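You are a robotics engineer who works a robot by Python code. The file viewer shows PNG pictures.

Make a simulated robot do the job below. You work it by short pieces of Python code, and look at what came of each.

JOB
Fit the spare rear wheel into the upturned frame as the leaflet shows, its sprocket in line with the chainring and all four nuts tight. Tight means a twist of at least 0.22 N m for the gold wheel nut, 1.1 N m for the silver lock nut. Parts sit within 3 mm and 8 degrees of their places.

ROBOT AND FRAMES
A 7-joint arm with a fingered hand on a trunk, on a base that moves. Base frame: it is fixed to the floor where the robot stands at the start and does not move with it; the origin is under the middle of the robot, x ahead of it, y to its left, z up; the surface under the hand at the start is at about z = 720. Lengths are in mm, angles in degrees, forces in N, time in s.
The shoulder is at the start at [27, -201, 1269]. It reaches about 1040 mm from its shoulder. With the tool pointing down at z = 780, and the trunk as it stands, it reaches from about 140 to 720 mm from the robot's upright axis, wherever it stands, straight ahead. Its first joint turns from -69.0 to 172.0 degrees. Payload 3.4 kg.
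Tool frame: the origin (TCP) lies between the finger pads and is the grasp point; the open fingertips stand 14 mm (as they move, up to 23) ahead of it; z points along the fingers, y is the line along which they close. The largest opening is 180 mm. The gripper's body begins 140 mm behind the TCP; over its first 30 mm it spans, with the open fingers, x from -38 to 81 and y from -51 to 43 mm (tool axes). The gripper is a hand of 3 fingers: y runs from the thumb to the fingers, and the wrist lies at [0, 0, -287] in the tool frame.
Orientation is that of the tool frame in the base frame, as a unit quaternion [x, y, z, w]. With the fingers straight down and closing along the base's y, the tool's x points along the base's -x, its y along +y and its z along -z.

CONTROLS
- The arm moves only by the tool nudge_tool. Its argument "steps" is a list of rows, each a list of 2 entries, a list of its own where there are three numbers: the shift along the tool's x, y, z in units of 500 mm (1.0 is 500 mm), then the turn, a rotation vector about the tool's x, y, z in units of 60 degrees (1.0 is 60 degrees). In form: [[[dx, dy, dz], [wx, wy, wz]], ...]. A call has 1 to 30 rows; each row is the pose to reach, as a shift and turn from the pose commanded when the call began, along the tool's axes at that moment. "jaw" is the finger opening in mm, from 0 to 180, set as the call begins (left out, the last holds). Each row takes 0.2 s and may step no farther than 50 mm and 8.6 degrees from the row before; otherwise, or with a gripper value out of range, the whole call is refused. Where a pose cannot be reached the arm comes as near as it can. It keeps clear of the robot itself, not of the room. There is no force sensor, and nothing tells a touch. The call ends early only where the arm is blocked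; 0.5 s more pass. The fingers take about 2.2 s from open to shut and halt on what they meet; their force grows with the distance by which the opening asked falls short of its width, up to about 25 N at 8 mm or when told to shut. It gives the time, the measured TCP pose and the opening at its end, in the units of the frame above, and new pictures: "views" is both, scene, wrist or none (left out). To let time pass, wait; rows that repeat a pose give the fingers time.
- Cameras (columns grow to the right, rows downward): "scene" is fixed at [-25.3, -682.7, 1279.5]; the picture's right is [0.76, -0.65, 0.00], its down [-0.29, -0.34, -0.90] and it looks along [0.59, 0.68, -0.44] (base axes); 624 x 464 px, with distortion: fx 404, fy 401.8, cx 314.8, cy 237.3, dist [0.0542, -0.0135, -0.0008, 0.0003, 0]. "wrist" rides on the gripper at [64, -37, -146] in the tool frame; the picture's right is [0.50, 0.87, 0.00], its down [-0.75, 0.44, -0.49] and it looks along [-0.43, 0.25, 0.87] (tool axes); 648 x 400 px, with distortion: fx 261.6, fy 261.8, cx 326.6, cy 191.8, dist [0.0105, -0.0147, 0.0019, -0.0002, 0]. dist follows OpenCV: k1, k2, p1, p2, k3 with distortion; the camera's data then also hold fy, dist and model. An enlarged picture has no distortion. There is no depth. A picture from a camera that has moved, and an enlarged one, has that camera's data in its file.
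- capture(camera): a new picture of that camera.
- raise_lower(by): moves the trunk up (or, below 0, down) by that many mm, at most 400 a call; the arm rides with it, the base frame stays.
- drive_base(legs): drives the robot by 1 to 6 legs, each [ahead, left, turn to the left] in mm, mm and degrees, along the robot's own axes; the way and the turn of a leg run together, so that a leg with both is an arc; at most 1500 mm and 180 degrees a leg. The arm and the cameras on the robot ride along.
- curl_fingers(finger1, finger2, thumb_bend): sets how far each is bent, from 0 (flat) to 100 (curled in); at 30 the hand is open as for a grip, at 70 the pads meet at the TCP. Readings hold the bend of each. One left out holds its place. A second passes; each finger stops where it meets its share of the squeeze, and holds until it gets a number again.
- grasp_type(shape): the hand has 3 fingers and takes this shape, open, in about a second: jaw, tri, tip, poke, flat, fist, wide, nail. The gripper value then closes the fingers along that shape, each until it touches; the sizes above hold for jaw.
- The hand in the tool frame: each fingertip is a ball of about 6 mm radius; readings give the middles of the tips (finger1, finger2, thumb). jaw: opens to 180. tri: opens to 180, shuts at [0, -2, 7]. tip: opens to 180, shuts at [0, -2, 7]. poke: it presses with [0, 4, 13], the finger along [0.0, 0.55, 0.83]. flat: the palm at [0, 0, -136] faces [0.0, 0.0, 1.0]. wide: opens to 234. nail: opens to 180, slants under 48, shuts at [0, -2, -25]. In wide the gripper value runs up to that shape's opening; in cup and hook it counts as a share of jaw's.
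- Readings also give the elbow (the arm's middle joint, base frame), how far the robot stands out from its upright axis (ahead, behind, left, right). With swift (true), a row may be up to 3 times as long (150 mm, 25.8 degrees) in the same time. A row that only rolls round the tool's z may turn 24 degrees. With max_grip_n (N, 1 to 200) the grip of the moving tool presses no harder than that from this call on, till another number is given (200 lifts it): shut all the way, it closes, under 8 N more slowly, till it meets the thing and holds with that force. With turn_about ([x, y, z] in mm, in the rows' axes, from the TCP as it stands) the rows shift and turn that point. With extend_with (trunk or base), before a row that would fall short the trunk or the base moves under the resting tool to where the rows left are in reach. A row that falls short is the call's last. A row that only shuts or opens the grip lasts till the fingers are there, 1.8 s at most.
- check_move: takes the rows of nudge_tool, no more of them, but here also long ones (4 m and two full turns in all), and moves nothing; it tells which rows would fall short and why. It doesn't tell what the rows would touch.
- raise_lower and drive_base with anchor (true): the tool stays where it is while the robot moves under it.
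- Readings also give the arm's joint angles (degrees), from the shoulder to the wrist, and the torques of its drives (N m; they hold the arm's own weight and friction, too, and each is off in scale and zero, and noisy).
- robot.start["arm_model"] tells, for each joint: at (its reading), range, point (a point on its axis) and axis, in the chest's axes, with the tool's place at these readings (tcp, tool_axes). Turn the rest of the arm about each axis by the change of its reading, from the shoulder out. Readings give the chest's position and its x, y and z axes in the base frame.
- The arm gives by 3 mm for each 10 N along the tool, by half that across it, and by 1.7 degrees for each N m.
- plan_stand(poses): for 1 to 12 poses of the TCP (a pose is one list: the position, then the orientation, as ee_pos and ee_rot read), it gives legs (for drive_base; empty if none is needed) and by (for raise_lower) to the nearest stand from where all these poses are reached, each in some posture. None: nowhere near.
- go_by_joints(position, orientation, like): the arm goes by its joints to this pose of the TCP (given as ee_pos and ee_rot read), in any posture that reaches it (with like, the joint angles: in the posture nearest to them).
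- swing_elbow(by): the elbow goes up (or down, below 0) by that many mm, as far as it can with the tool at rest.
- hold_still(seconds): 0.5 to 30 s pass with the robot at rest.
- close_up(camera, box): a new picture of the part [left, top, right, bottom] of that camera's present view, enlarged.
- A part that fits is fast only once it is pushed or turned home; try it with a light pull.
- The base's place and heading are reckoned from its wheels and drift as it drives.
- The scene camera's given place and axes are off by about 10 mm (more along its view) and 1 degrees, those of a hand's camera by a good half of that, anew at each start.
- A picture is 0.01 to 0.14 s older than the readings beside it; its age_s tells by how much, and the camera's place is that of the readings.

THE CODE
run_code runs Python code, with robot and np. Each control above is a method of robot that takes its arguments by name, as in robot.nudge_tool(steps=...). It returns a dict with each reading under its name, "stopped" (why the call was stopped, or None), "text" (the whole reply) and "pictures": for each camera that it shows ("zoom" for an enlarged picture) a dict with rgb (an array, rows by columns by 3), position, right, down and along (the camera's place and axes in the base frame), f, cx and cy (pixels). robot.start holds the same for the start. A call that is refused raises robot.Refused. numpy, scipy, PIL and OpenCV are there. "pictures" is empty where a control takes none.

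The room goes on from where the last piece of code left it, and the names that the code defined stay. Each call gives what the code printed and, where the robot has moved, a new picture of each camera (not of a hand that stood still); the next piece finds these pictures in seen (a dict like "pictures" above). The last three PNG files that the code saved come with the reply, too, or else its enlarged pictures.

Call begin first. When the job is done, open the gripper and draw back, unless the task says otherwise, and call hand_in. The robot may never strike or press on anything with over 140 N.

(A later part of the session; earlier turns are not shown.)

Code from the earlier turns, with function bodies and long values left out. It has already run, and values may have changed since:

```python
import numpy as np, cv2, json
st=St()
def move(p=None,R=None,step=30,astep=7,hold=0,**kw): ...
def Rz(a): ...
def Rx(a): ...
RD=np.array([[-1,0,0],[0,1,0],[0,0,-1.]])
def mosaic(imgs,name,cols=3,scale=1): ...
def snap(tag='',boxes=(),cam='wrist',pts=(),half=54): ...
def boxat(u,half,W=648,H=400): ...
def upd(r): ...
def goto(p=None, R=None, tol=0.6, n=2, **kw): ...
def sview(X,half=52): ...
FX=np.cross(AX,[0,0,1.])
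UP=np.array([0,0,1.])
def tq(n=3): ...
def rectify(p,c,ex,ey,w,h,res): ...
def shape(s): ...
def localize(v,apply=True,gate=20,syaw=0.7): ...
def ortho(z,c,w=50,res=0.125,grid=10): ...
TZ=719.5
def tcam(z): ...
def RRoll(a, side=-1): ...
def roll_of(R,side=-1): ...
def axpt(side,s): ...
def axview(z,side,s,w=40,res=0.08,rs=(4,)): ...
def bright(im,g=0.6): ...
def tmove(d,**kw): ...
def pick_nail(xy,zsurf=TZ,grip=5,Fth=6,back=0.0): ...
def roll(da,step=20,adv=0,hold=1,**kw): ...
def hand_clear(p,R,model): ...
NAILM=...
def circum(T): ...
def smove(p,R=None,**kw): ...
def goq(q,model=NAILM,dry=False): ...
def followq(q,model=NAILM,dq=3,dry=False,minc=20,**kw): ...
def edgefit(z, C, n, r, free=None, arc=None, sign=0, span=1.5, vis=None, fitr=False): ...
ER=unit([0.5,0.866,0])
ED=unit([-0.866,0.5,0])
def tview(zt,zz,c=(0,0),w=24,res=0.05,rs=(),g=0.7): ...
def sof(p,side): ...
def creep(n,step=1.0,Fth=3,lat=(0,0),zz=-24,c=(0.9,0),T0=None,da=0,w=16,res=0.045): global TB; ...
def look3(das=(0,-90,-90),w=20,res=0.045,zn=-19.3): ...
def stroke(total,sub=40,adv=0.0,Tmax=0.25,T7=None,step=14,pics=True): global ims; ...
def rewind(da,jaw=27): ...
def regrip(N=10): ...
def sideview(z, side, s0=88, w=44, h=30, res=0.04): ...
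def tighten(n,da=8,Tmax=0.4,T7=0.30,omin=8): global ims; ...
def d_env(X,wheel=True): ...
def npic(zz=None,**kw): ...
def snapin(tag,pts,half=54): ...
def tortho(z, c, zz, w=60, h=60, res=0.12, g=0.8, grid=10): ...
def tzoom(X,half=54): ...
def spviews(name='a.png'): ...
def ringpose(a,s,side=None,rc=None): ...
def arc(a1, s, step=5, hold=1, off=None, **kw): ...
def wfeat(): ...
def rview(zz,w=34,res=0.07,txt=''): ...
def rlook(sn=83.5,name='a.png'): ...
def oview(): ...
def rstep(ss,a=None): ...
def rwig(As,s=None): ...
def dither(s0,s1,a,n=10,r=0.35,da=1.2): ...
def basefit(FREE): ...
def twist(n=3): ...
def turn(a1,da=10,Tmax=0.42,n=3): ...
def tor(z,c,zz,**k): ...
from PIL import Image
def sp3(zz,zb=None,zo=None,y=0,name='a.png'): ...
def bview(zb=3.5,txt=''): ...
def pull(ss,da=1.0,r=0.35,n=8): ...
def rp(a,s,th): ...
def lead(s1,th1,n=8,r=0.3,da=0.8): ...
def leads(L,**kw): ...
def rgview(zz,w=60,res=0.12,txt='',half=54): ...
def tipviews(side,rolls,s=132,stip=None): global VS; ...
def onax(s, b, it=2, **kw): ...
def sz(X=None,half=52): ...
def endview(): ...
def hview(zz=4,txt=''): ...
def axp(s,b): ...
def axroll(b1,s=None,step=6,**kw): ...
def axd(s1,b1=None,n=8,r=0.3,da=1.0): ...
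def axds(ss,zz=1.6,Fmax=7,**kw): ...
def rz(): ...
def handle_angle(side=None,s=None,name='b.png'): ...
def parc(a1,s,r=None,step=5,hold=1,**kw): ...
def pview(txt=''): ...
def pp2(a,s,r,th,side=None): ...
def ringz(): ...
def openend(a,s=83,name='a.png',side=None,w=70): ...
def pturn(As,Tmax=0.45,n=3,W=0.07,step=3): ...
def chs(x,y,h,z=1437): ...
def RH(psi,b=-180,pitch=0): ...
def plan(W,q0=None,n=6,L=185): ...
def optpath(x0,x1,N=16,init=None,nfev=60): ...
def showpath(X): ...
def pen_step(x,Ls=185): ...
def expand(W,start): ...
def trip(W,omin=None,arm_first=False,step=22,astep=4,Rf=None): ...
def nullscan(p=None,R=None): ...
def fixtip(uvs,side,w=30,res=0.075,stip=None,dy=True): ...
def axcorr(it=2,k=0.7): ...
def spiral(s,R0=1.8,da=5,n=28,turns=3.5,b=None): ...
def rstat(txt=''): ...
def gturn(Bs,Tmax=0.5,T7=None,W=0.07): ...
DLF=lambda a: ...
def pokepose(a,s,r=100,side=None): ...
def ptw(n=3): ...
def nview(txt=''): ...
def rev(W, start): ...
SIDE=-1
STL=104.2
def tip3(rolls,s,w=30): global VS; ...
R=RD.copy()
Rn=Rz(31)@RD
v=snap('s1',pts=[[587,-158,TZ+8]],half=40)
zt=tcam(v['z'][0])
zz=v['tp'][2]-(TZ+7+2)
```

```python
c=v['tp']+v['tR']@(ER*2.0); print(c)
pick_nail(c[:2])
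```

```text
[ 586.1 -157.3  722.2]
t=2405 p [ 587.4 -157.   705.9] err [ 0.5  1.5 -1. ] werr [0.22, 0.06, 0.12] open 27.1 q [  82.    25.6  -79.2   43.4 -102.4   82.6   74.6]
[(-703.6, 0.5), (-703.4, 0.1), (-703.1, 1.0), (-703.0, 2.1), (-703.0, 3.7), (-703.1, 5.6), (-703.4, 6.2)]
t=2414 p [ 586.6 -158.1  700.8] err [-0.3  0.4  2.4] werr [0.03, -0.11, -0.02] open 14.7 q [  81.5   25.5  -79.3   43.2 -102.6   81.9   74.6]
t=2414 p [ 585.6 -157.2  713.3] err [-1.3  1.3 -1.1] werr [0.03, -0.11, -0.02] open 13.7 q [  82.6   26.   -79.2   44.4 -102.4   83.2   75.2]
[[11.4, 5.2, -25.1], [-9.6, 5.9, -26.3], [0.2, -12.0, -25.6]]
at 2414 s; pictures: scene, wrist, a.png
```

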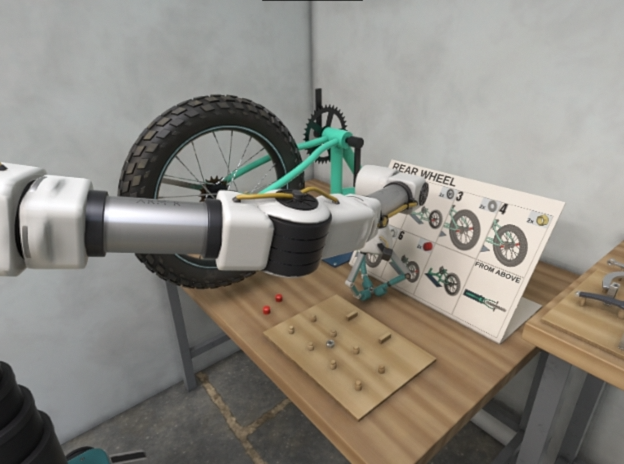

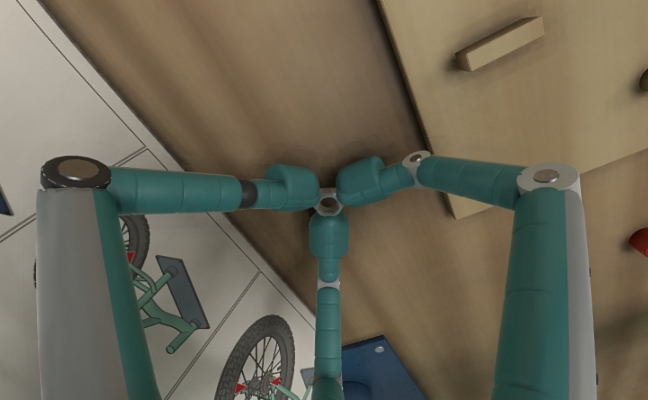

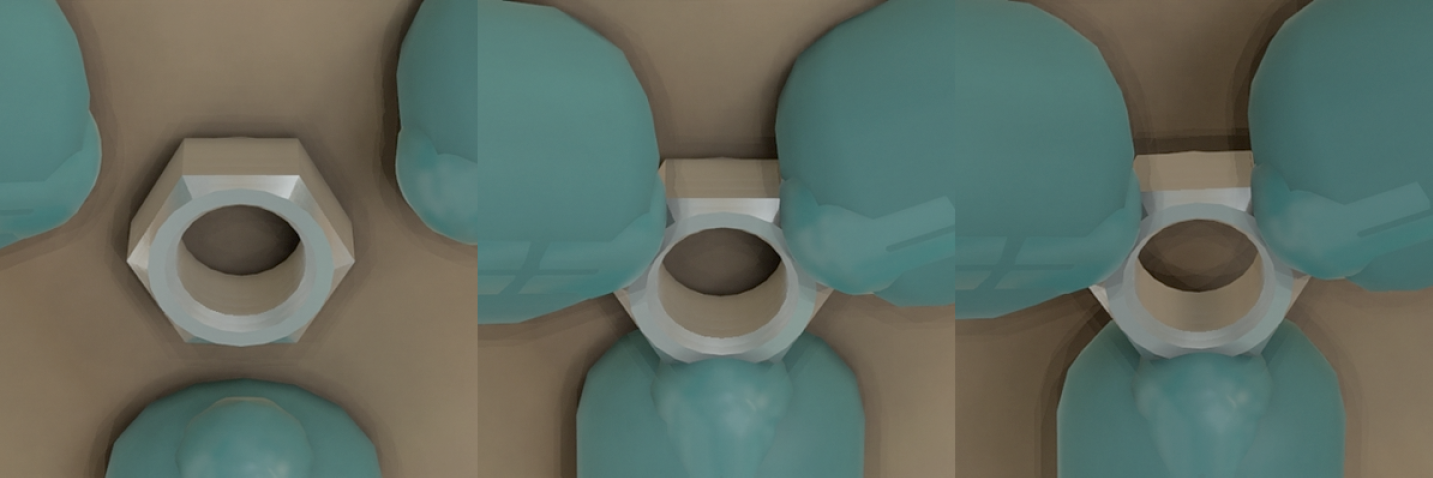

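```python
move(jaw=0,max_grip_n=8,hold=2,verbose=False)
smove((560,-170,790),Rn,verbose=False); smove((470,-210,860),Rz(60)@RD,verbose=False)
R=Rz(60)@RD
smove((380,-220,900),Rx(35)@R,verbose=False); smove((355,-130,955),Rx(70)@R,verbose=False)
smove(axpt(-1,115),RRoll(-60,-1),hold=1,verbose=False); st.s,st.b=115,-60; st.off=np.zeros(3); RC=np.zeros(3)
axroll(-195,115,step=18); axroll(-195,96); axcorr(); print(st.q.round(0),st.r['opening'],st.r['fingertips'])
v=snap('n',boxes=[boxat((329,195),40)]); zt=tcam(v['z'][0]); s=sof(v['tp'],SIDE); print(s)
mosaic([tview(zt,s-STL-2.0,(0.85,0),20,0.045,(3.85,4.7)),tview(zt,-21,(0.85,0),20,0.045,(4.7,7.1)),tview(zt,-27.5,(0.85,0),20,0.045,(4.7,7.1))],'a.png',3,1)
```

```text
clear 38 (4, 'leaf') elbow [ 236. -329. 1086.]
  clear 138 (4, 'frame') elbow [ 175. -411. 1114.]
  clear 61 (2, 'scam') elbow [  43. -495. 1092.]
  clear 48 (2, 'scam') elbow [  11. -503. 1063.]
  clear 71 (2, 'scam') elbow [  23. -484. 1008.]
err [ 0.6  1.1 -1.4] off [ 1.6 -0.6  0.7]
[  28.   52.  -31.  100.  -36.   64. -103.] 12.1 [[9.6, 6.2, -26.2], [-9.6, 5.9, -26.3], [0.0, -11.1, -26.5]]
95.43816093498761
at 2427 s; pictures: scene, wrist, a.png
```

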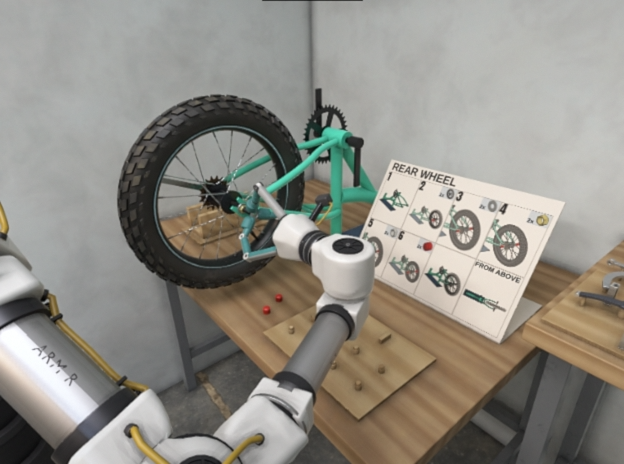

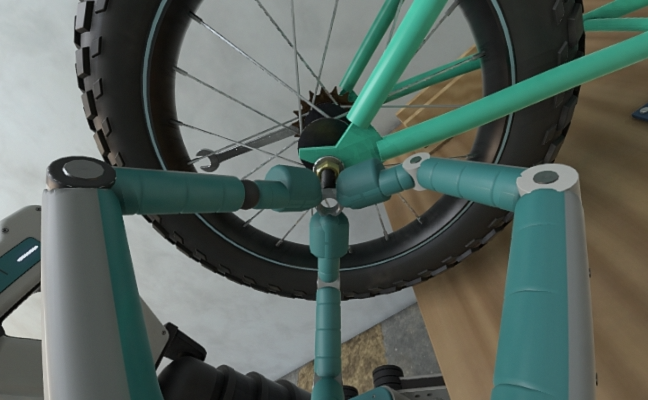

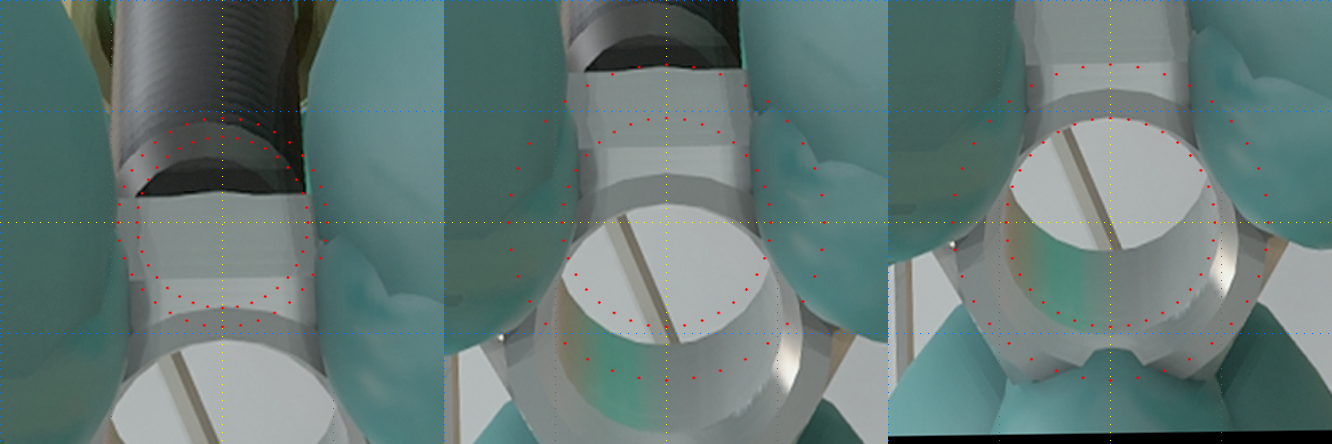

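```python
tmove(ED*0.6+np.array([0,0,8.]),step=4,hold=1,verbose=False)
creep(8,1.3,3,zz=-27.5)
```

```text
[(86.9, 87.3, -0.2), (84.7, 86.0, 1.2), (83.6, 84.7, 1.0), (83.7, 83.4, 1.8), (80.8, 82.1, 2.0), (80.2, 80.8, 0.9), (79.2, 79.5, 1.4), (78.3, 78.2, 1.5)]
at 2435 s; pictures: scene, wrist, a.png
```

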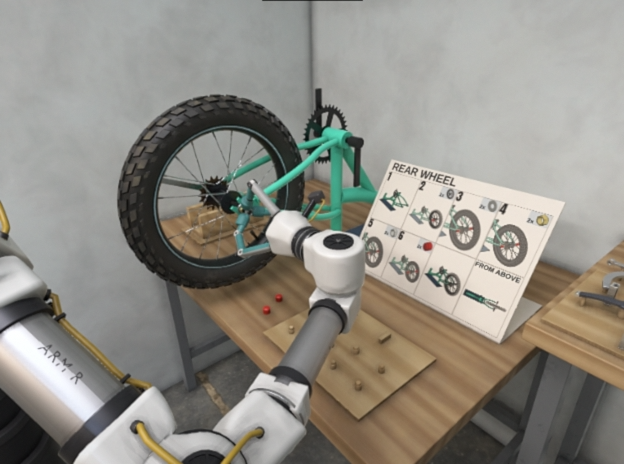

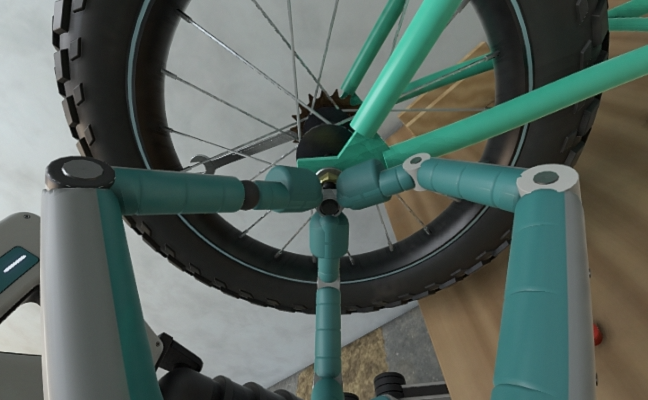

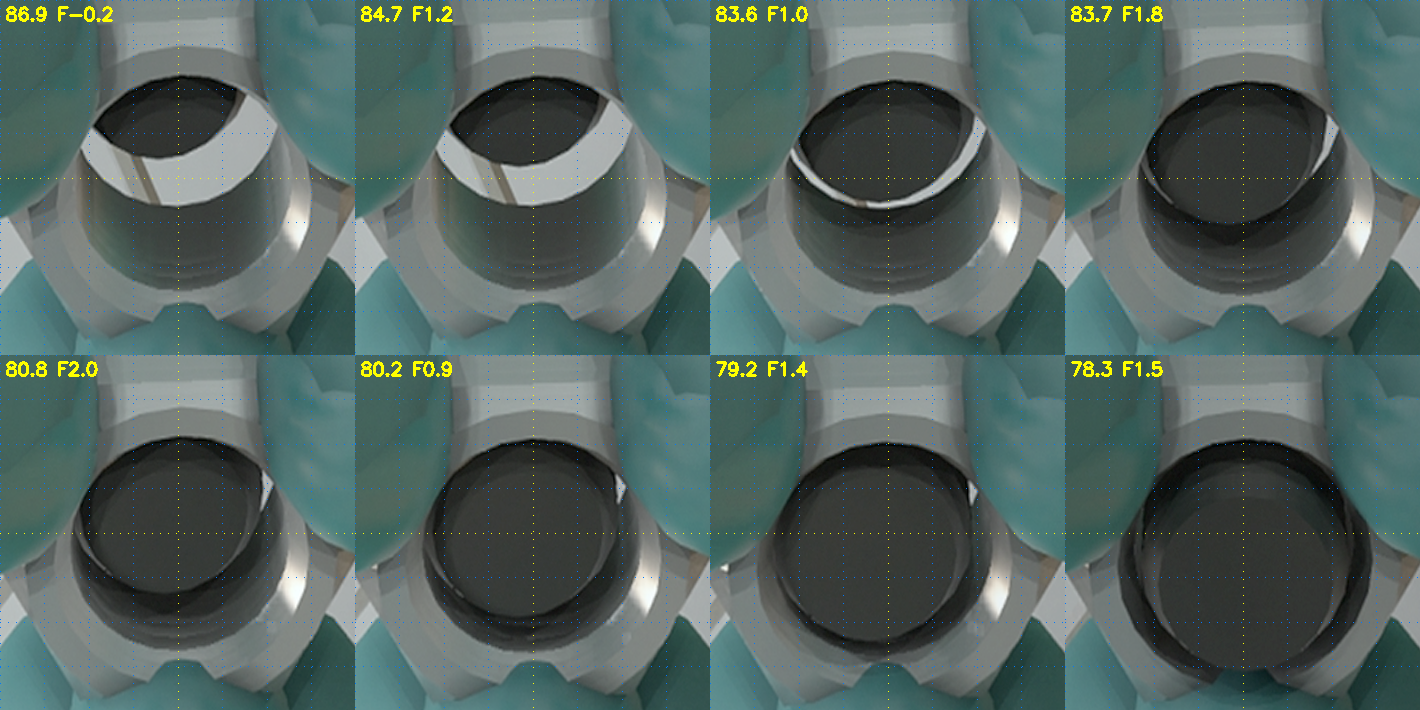

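```python
creep(12,1.3,4.2,zz=-27.5,T0=1,w=22,res=0.06)
```

```text
[(78.2, 76.9, 0.6), (75.0, 75.6, 2.2), (72.8, 74.3, 2.0), (72.3, 73.0, 2.5), (70.6, 71.7, -0.1), (70.6, 70.4, 1.1), (69.2, 69.1, 3.0), (68.7, 67.8, 5.1)]
at 2439 s; pictures: scene, wrist, a.png
```

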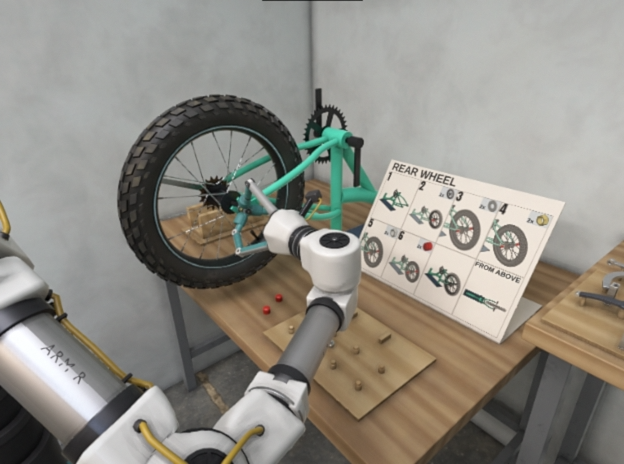

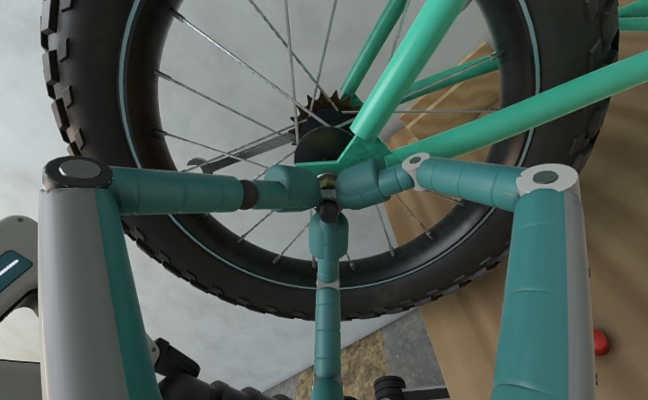

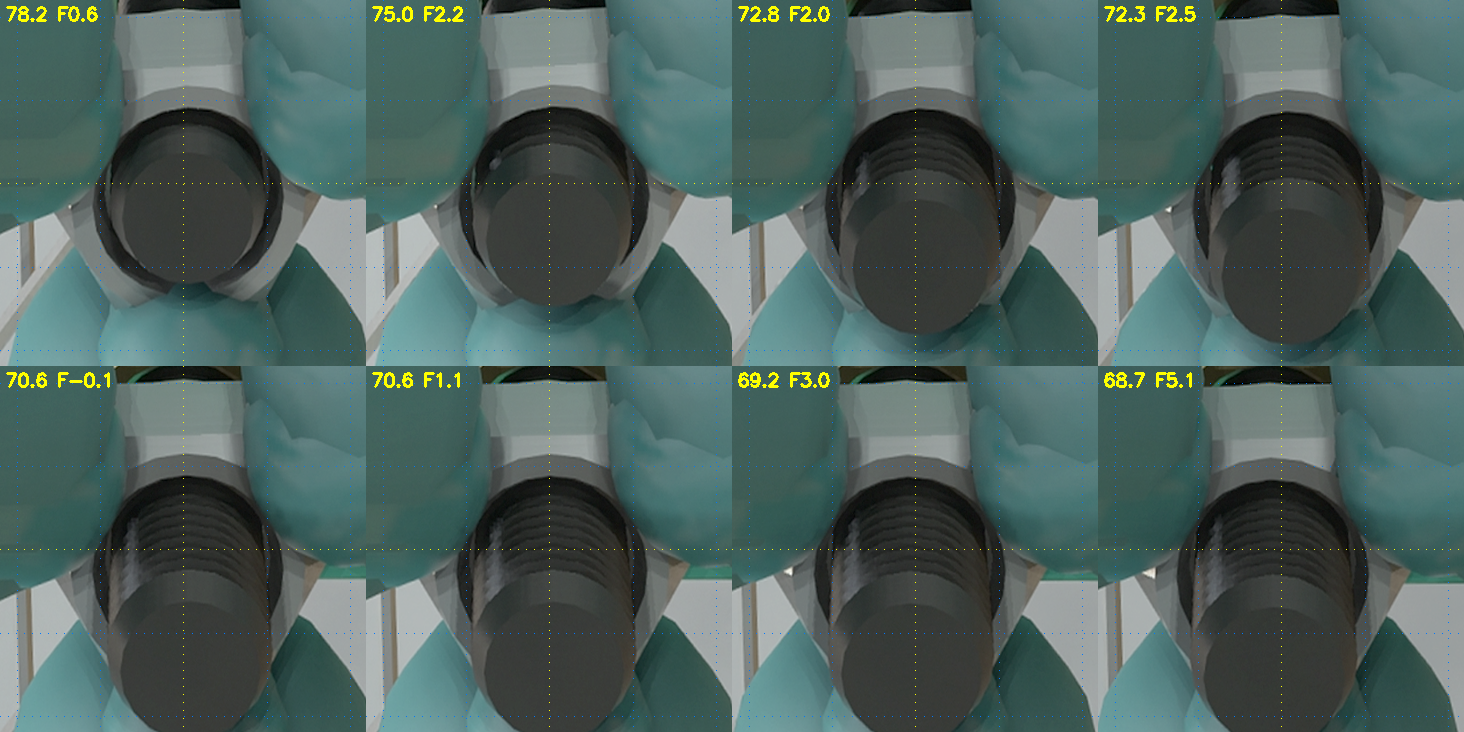

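```python
tmove([0,0,-0.4],jaw=0,max_grip_n=10,hold=2,verbose=False); B0=roll_of(st.cR,-1); print(B0,st.q.round(0))
o=stroke(300,sub=37.5,adv=0.7,Tmax=0.2,T7=0.30); print(st.q.round(0),st.r['fingertips'])
```

```text
165.00000000000003 [  30.   50.  -33.  101.  -39.   61. -102.]
q7 s F T werr open [(-70, 67.7, 5.2, 0.11, -0.3, 13.2), (-39, 67.7, 6.1, 0.15, -0.6, 13.1), (-6, 68.9, 9.4, 0.04, -0.3, 4.1), (27, 67.9, 8.2, 0.13, -0.3, 1.1), (59, 68.1, 4.0, 0.1, -0.1, 1.4), (93, 68.1, -3.2, 0.22, -0.1, 1.5)]
[ 62.  66. -83. 108.  -3.  49.  93.] [[6.8, -4.8, -26.3], [-6.8, -2.4, -26.9], [0.6, -6.0, -27.0]]
at 2447 s; pictures: scene, wrist, a.png
```

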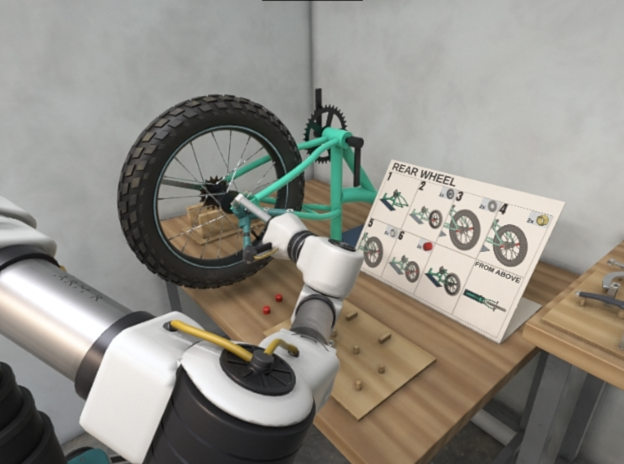

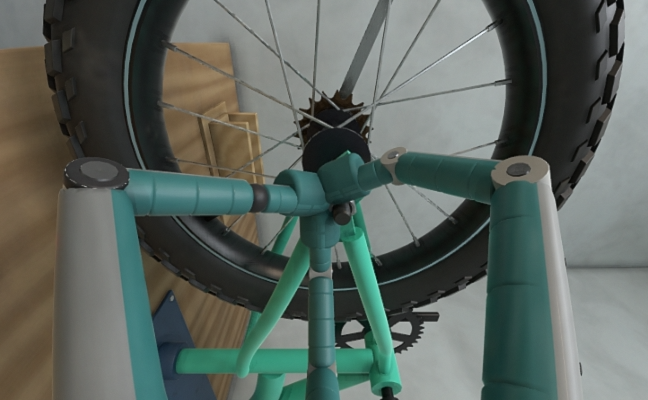

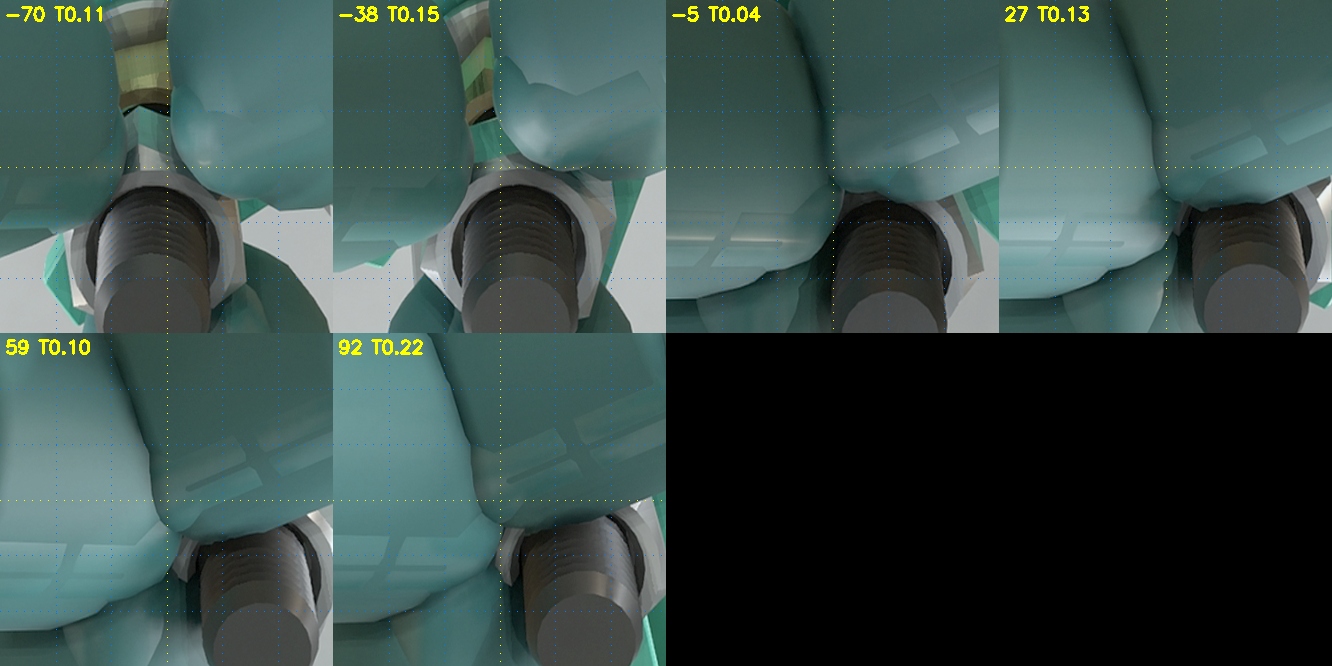

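```python
move(jaw=34,max_grip_n=200,hold=5,verbose=False); print(st.r['fingertips'])
st.s,st.b=sof(st.cp,SIDE),roll_of(st.cR,-1); print(st.s,st.b); st.off=np.array([0.8,-0.3,0.7])
axroll(st.b,112)
v=snap('n',pts=[axpt(SIDE,90)],half=36); c=sview(axpt(SIDE,90),20)
Image.fromarray(sideview(v['zc'][0],SIDE,90)).save('a.png'); Image.fromarray(sideview(c,SIDE,90)).save('b.png')
Image.fromarray(bright(axview(v['zc'][0],SIDE,96,w=30,res=0.05,rs=(8.66,)),0.6)).save('c.png')
```

```text
[[20.2, 11.4, -23.4], [-21.3, 12.8, -24.9], [1.2, -23.7, -25.4]]
67.66996107010895 29.999999999999996
at 2451 s; pictures: scene, wrist, a.png, b.png, c.png
```

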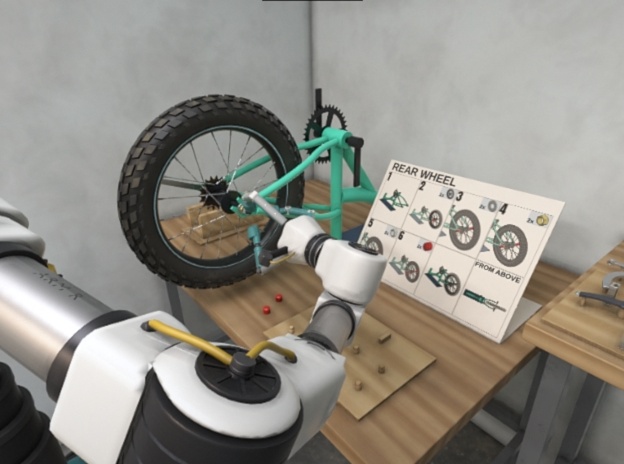

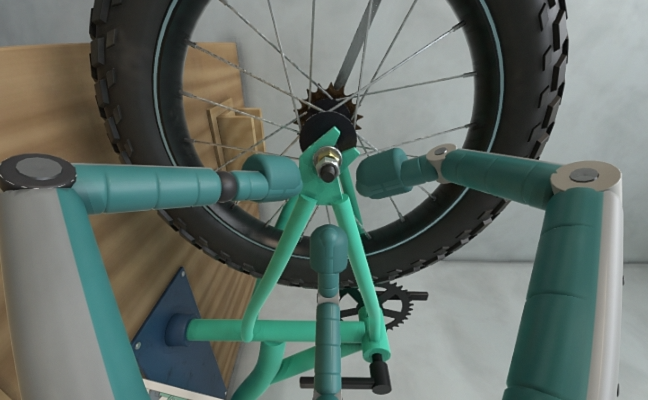

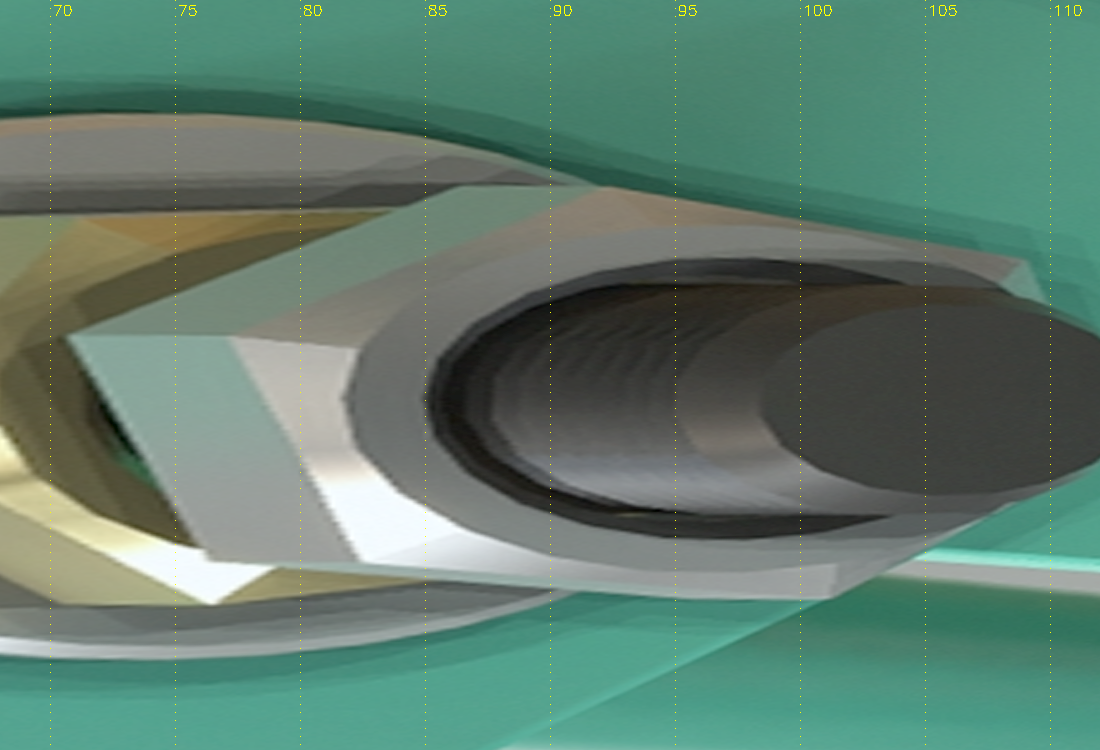

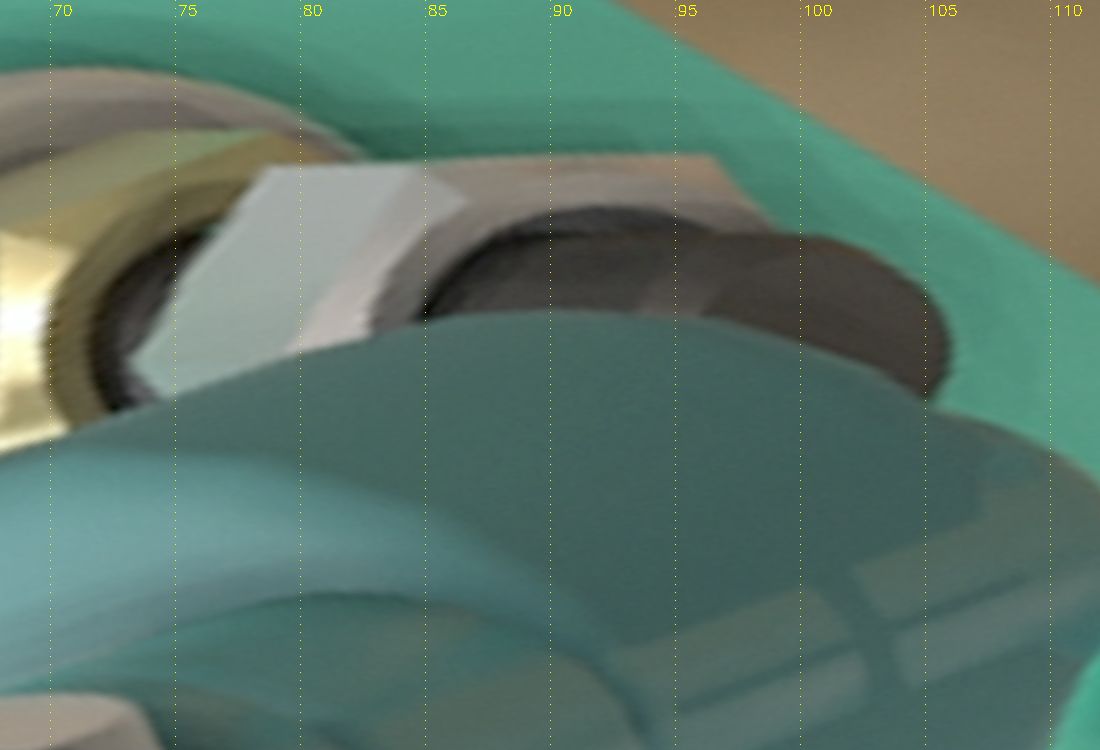

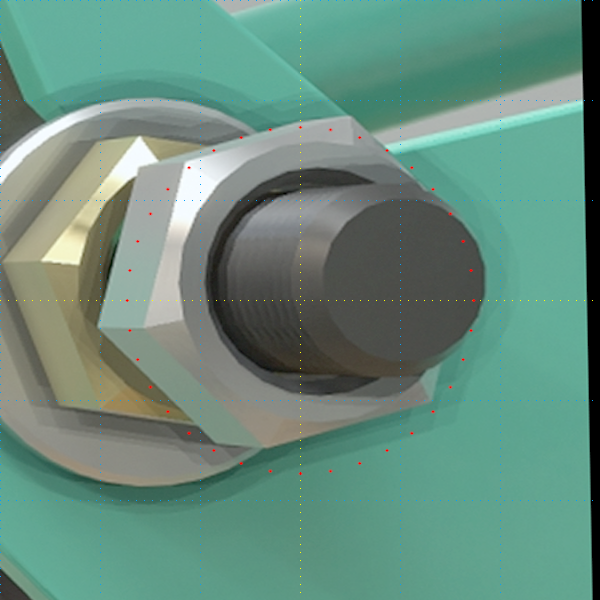

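```python
axroll(30,125); shape('jaw'); move(jaw=34,hold=3,verbose=False)
axroll(-135,125,step=18); axroll(-135,104); axcorr(); axroll(-135,97.8); axcorr(1); print(st.q.round(0))
TB=tq(3); regrip(10)
tighten(6,da=8,Tmax=0.3)
```

```text
err [-0.3  1.   1. ] off [ 1.3 -1.7 -0.6]
err [ 0.2 -0.8  0.4] off [ 1.1 -1.1 -0.9]
[ 40.  63. -53. 102. -19.  57. -58.]
[[9.2, 5.0, 7.7], [-10.3, 5.1, 7.9], [-0.6, -13.0, 6.3]] 12.8 99.2
q7 s F T werr open [(-51, 98.3, -1.2, 0.05, -0.3, 11.8), (-44, 98.2, -1.4, 0.12, -0.5, 12.1), (-36, 98.2, -1.2, 0.12, -0.4, 12.4), (-29, 98.1, 2.4, 0.1, -0.2, 12.1), (-22, 98.9, 0.2, 0.0, -0.2, 9.5), (-14, 97.7, -1.0, 0.06, -0.2, 8.9)]
[[-3.3, 12.2, 4.1], [-4.3, -9.1, 3.8], [-0.2, -10.0, 5.7]]
at 2479 s; pictures: scene, wrist, b.png, a.png
```

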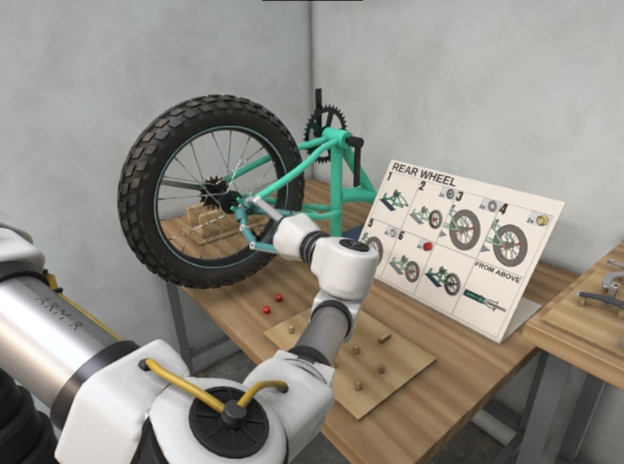

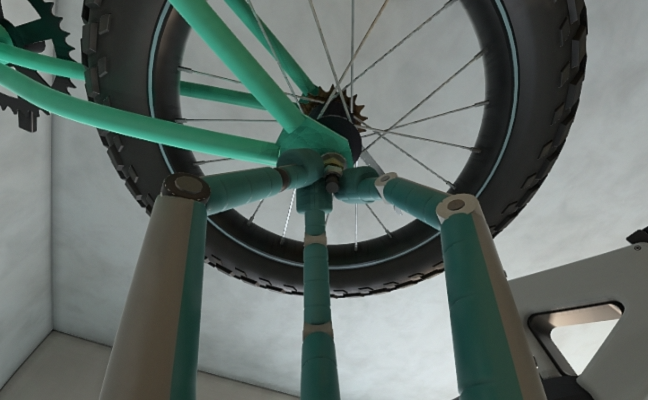

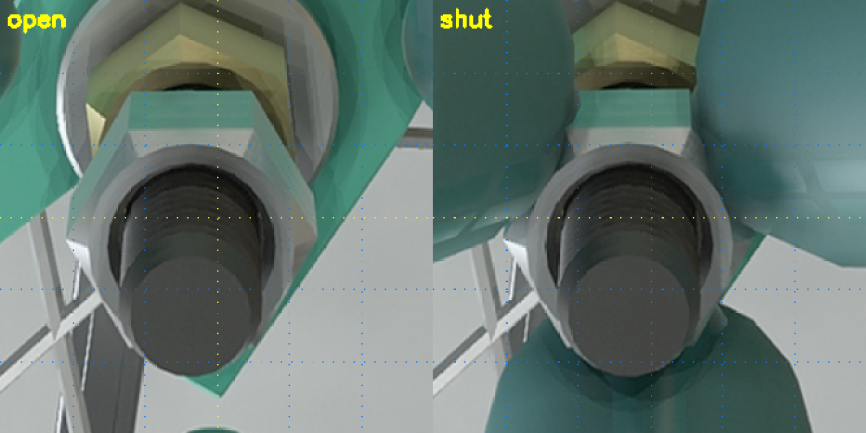

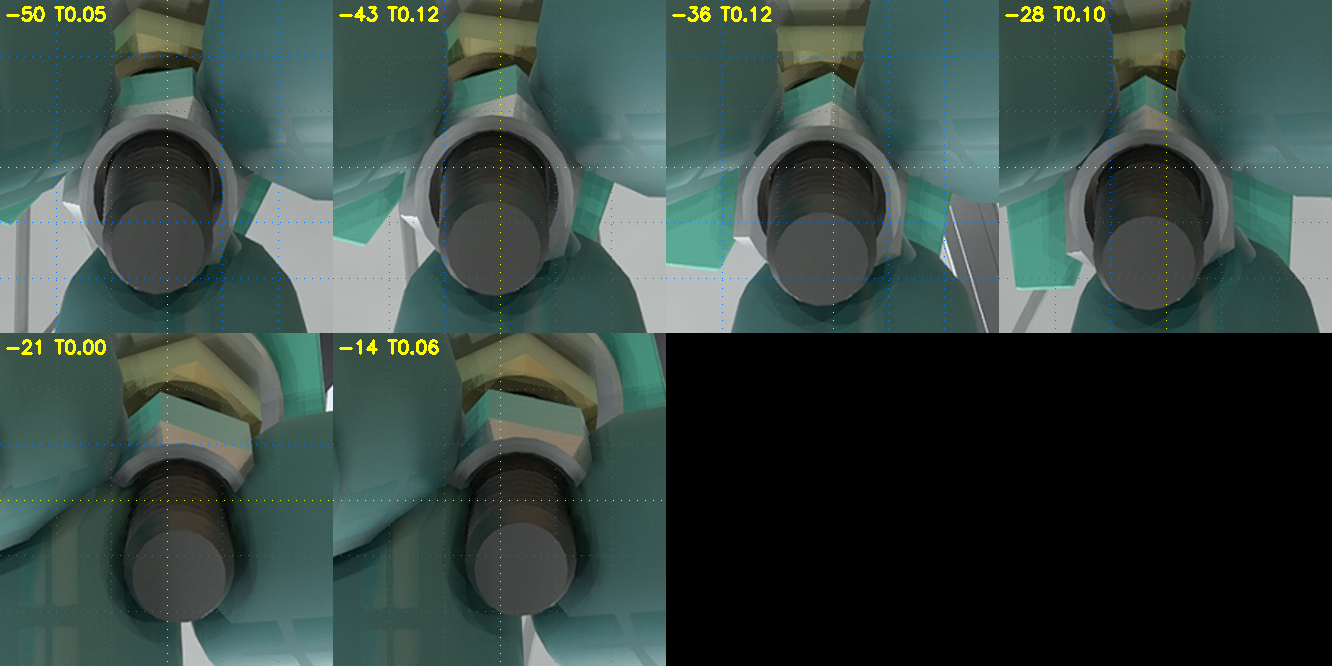

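```python
move(jaw=40,max_grip_n=200,hold=5,verbose=False); st.b=roll_of(st.cR,-1); st.s=sof(st.cp,SIDE); axroll(st.b,135)
VST=[]
for dz,b in ((75,-100),(-60,80)):
    smove(axpt(-1,135)+[70,0,0],RRoll(st.b,-1),verbose=False); roll(b-st.b,verbose=False); st.b=b
    smove(axpt(-1,125)+[110,0,dz],RRoll(b,-1),hold=2,verbose=False); VST.append(snap('stay')); print(VST[-1]['c']['position'].round(0),st.q.round(0))
def stayim(v,side,s): return bright(rectify(v['c'],axpt(side,s)+FX*130,FX*(-side),-UP,320,240,0.45),0.8)
mosaic([stayim(v,-1,66) for v in VST],'a.png',2,1)
```

```text
clear 110 (2, 'scam') elbow [  72. -455.  999.]
  clear 139 (2, 'scam') elbow [ 110. -440. 1014.]
[ 509. -200.  986.] [ 63.  55. -63.  83. -17.  67. -14.]
  clear 112 (2, 'scam') elbow [  71. -451.  990.]
  clear 133 (4, 'table') elbow [ 128. -436. 1039.]
[ 410. -199.  967.] [  75.   54. -100.   78.    6.   67.  137.]
at 2491 s; pictures: scene, wrist, a.png
```

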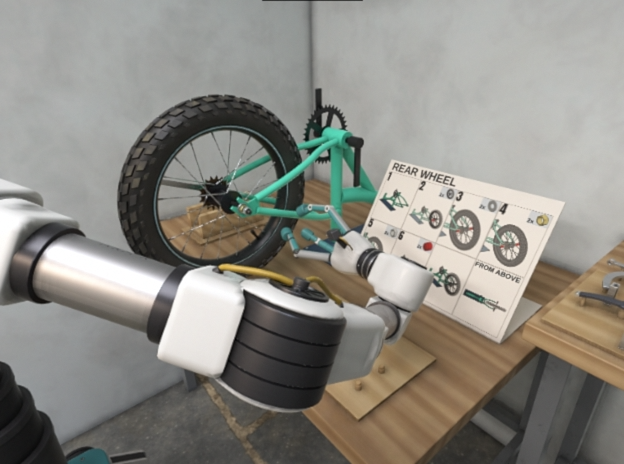

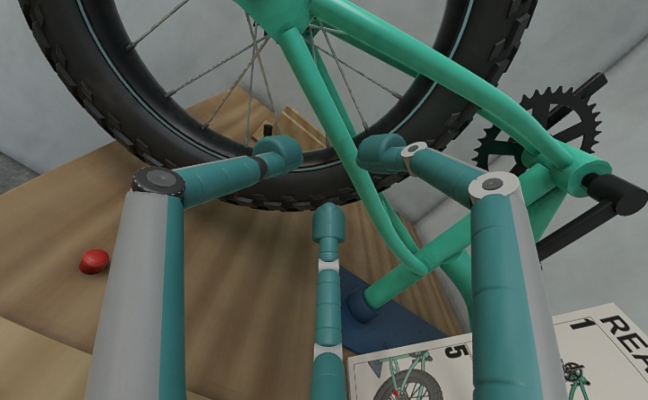

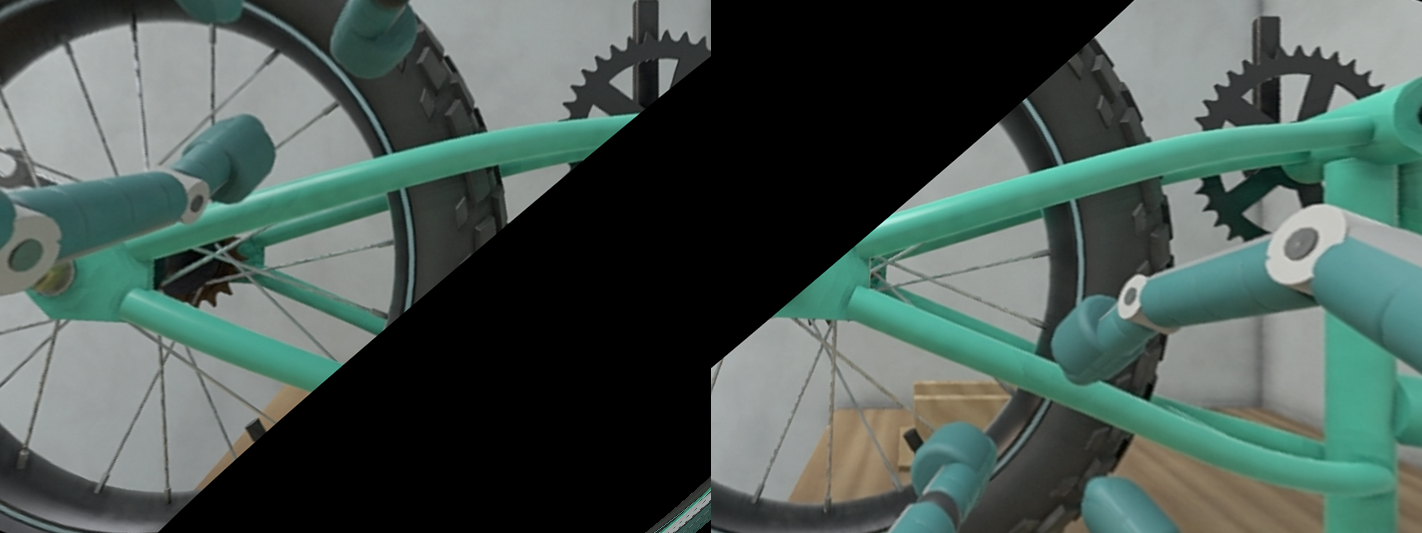

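```python
smove(axpt(-1,125)+[130,0,60],RRoll(80,-1),hold=2,verbose=False); VST.append(snap('stay')); print(VST[-1]['c']['position'].round(0))
smove(axpt(-1,135)+[70,0,0],verbose=False); roll(-200,verbose=False); st.b=-120
smove(axpt(-1,125)+[90,0,-50],RRoll(-120,-1),hold=2,verbose=False); VST.append(snap('stay')); print(VST[-1]['c']['position'].round(0),st.q.round(0))
mosaic([stayim(v,-1,s) for s in (70,62) for v in VST[2:]],'a.png',2,1)
```

```text
clear 133 (4, 'leaf') elbow [ 132. -448. 1084.]
[ 430. -198. 1087.]
  clear 95 (2, 'scam') elbow [  84. -474. 1072.]
  clear 138 (4, 'frame') elbow [  87. -426.  961.]
[ 505. -199.  883.] [ 50.  52. -60.  79. -19.  69. -46.]
at 2498 s; pictures: scene, wrist, a.png
```

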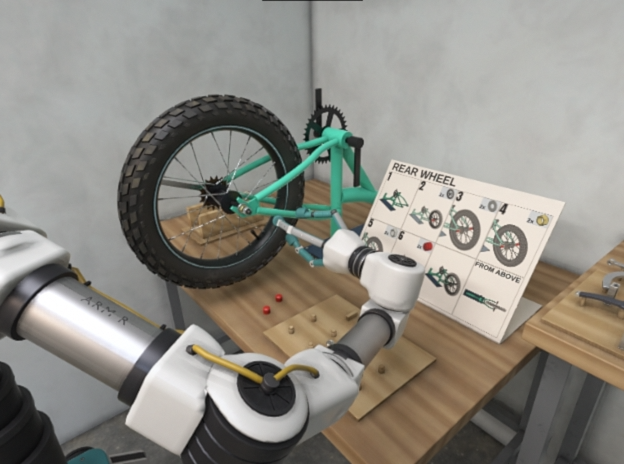

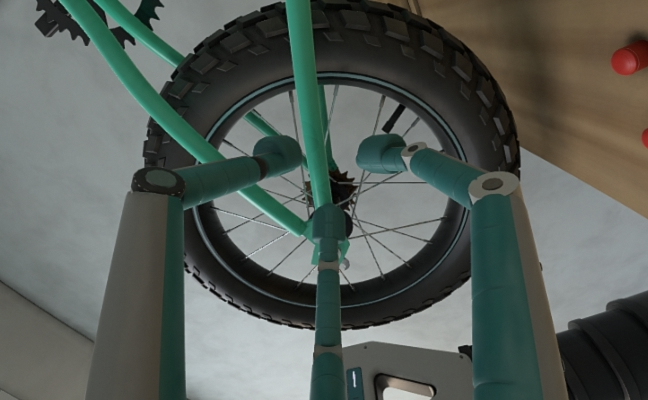

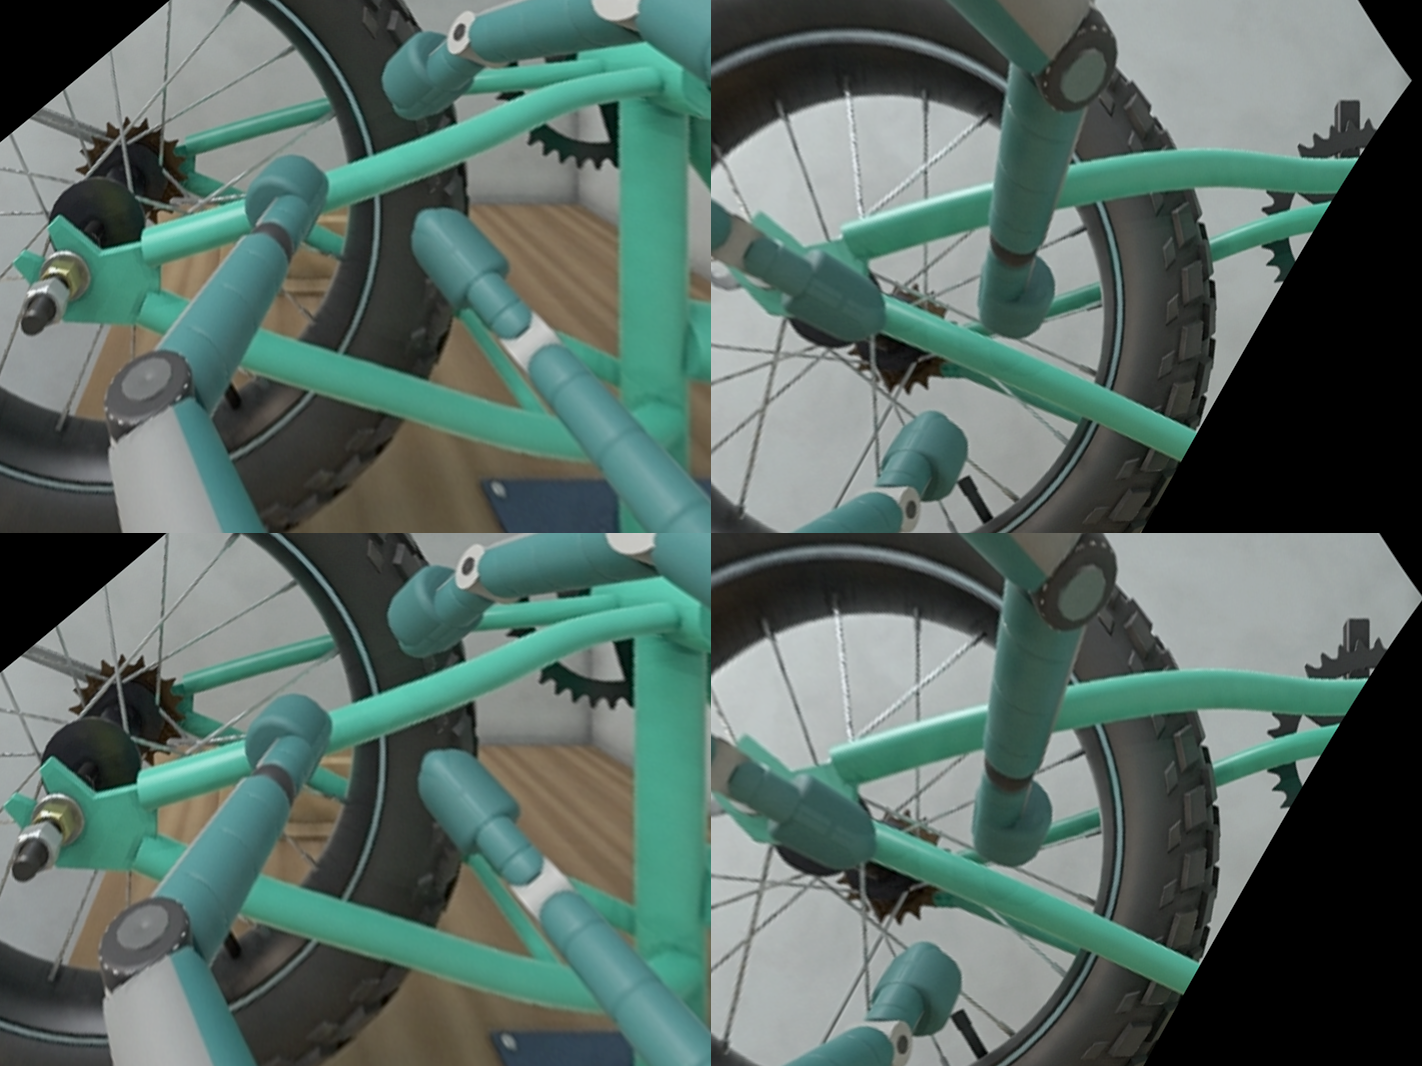

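```python
smove(axpt(-1,175)+[0,0,40],RRoll(-90,-1),hold=1,verbose=False); st.b=-90
shape('poke'); upd(robot.hold_still(seconds=1)); print('poke',st.r['fingertips'],st.r['bend'])
A=[]
def hz(txt=''):
    a=bright(robot.close_up(camera='wrist',box=[265,125,395,255])['pictures']['zoom']['rgb'],0.7); a=cv2.resize(a,(300,300))
    b=cv2.resize(sz(st.p,24)[:,80:544],(300,300)); im=np.vstack([a,b]); cv2.putText(im,txt,(5,20),0,0.6,(255,255,0),2); return im
for f in (88,82,78,75,72):
    upd(robot.curl_fingers(finger1=f,finger2=f)); upd(robot.hold_still(seconds=1.5)); print(f,st.r['fingertips'],st.r['bend']); A.append(hz(str(f)))
mosaic(A,'a.png',5,1)
```

```text
  clear 50 (2, 'scam') elbow [   3. -501. 1044.]
poke [[13.6, 8.2, -45.5], [-12.5, 7.7, -45.6], [0.2, -0.7, 7.4]] [74.0, 74.0, 70.0]
88 [[4.2, -4.3, -16.1], [-2.9, -5.2, -16.6], [-0.2, -2.1, 7.8]] [74.0, 75.0, 70.0]
82 [[3.8, -4.4, -6.3], [-2.3, -3.3, -6.8], [0.4, -5.8, 9.9]] [73.0, 73.0, 70.0]
78 [[3.9, -4.2, -1.4], [-3.2, -4.3, -2.0], [0.0, -6.7, 10.1]] [72.0, 73.0, 70.0]
75 [[5.3, -2.2, 1.8], [-4.5, -1.6, 2.6], [0.0, -6.7, 10.1]] [72.0, 72.0, 70.0]
72 [[4.7, 1.7, 5.8], [-5.4, 1.2, 3.6], [0.3, -6.3, 9.5]] [71.0, 71.0, 70.0]
at 2515 s; pictures: scene, wrist, a.png
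```

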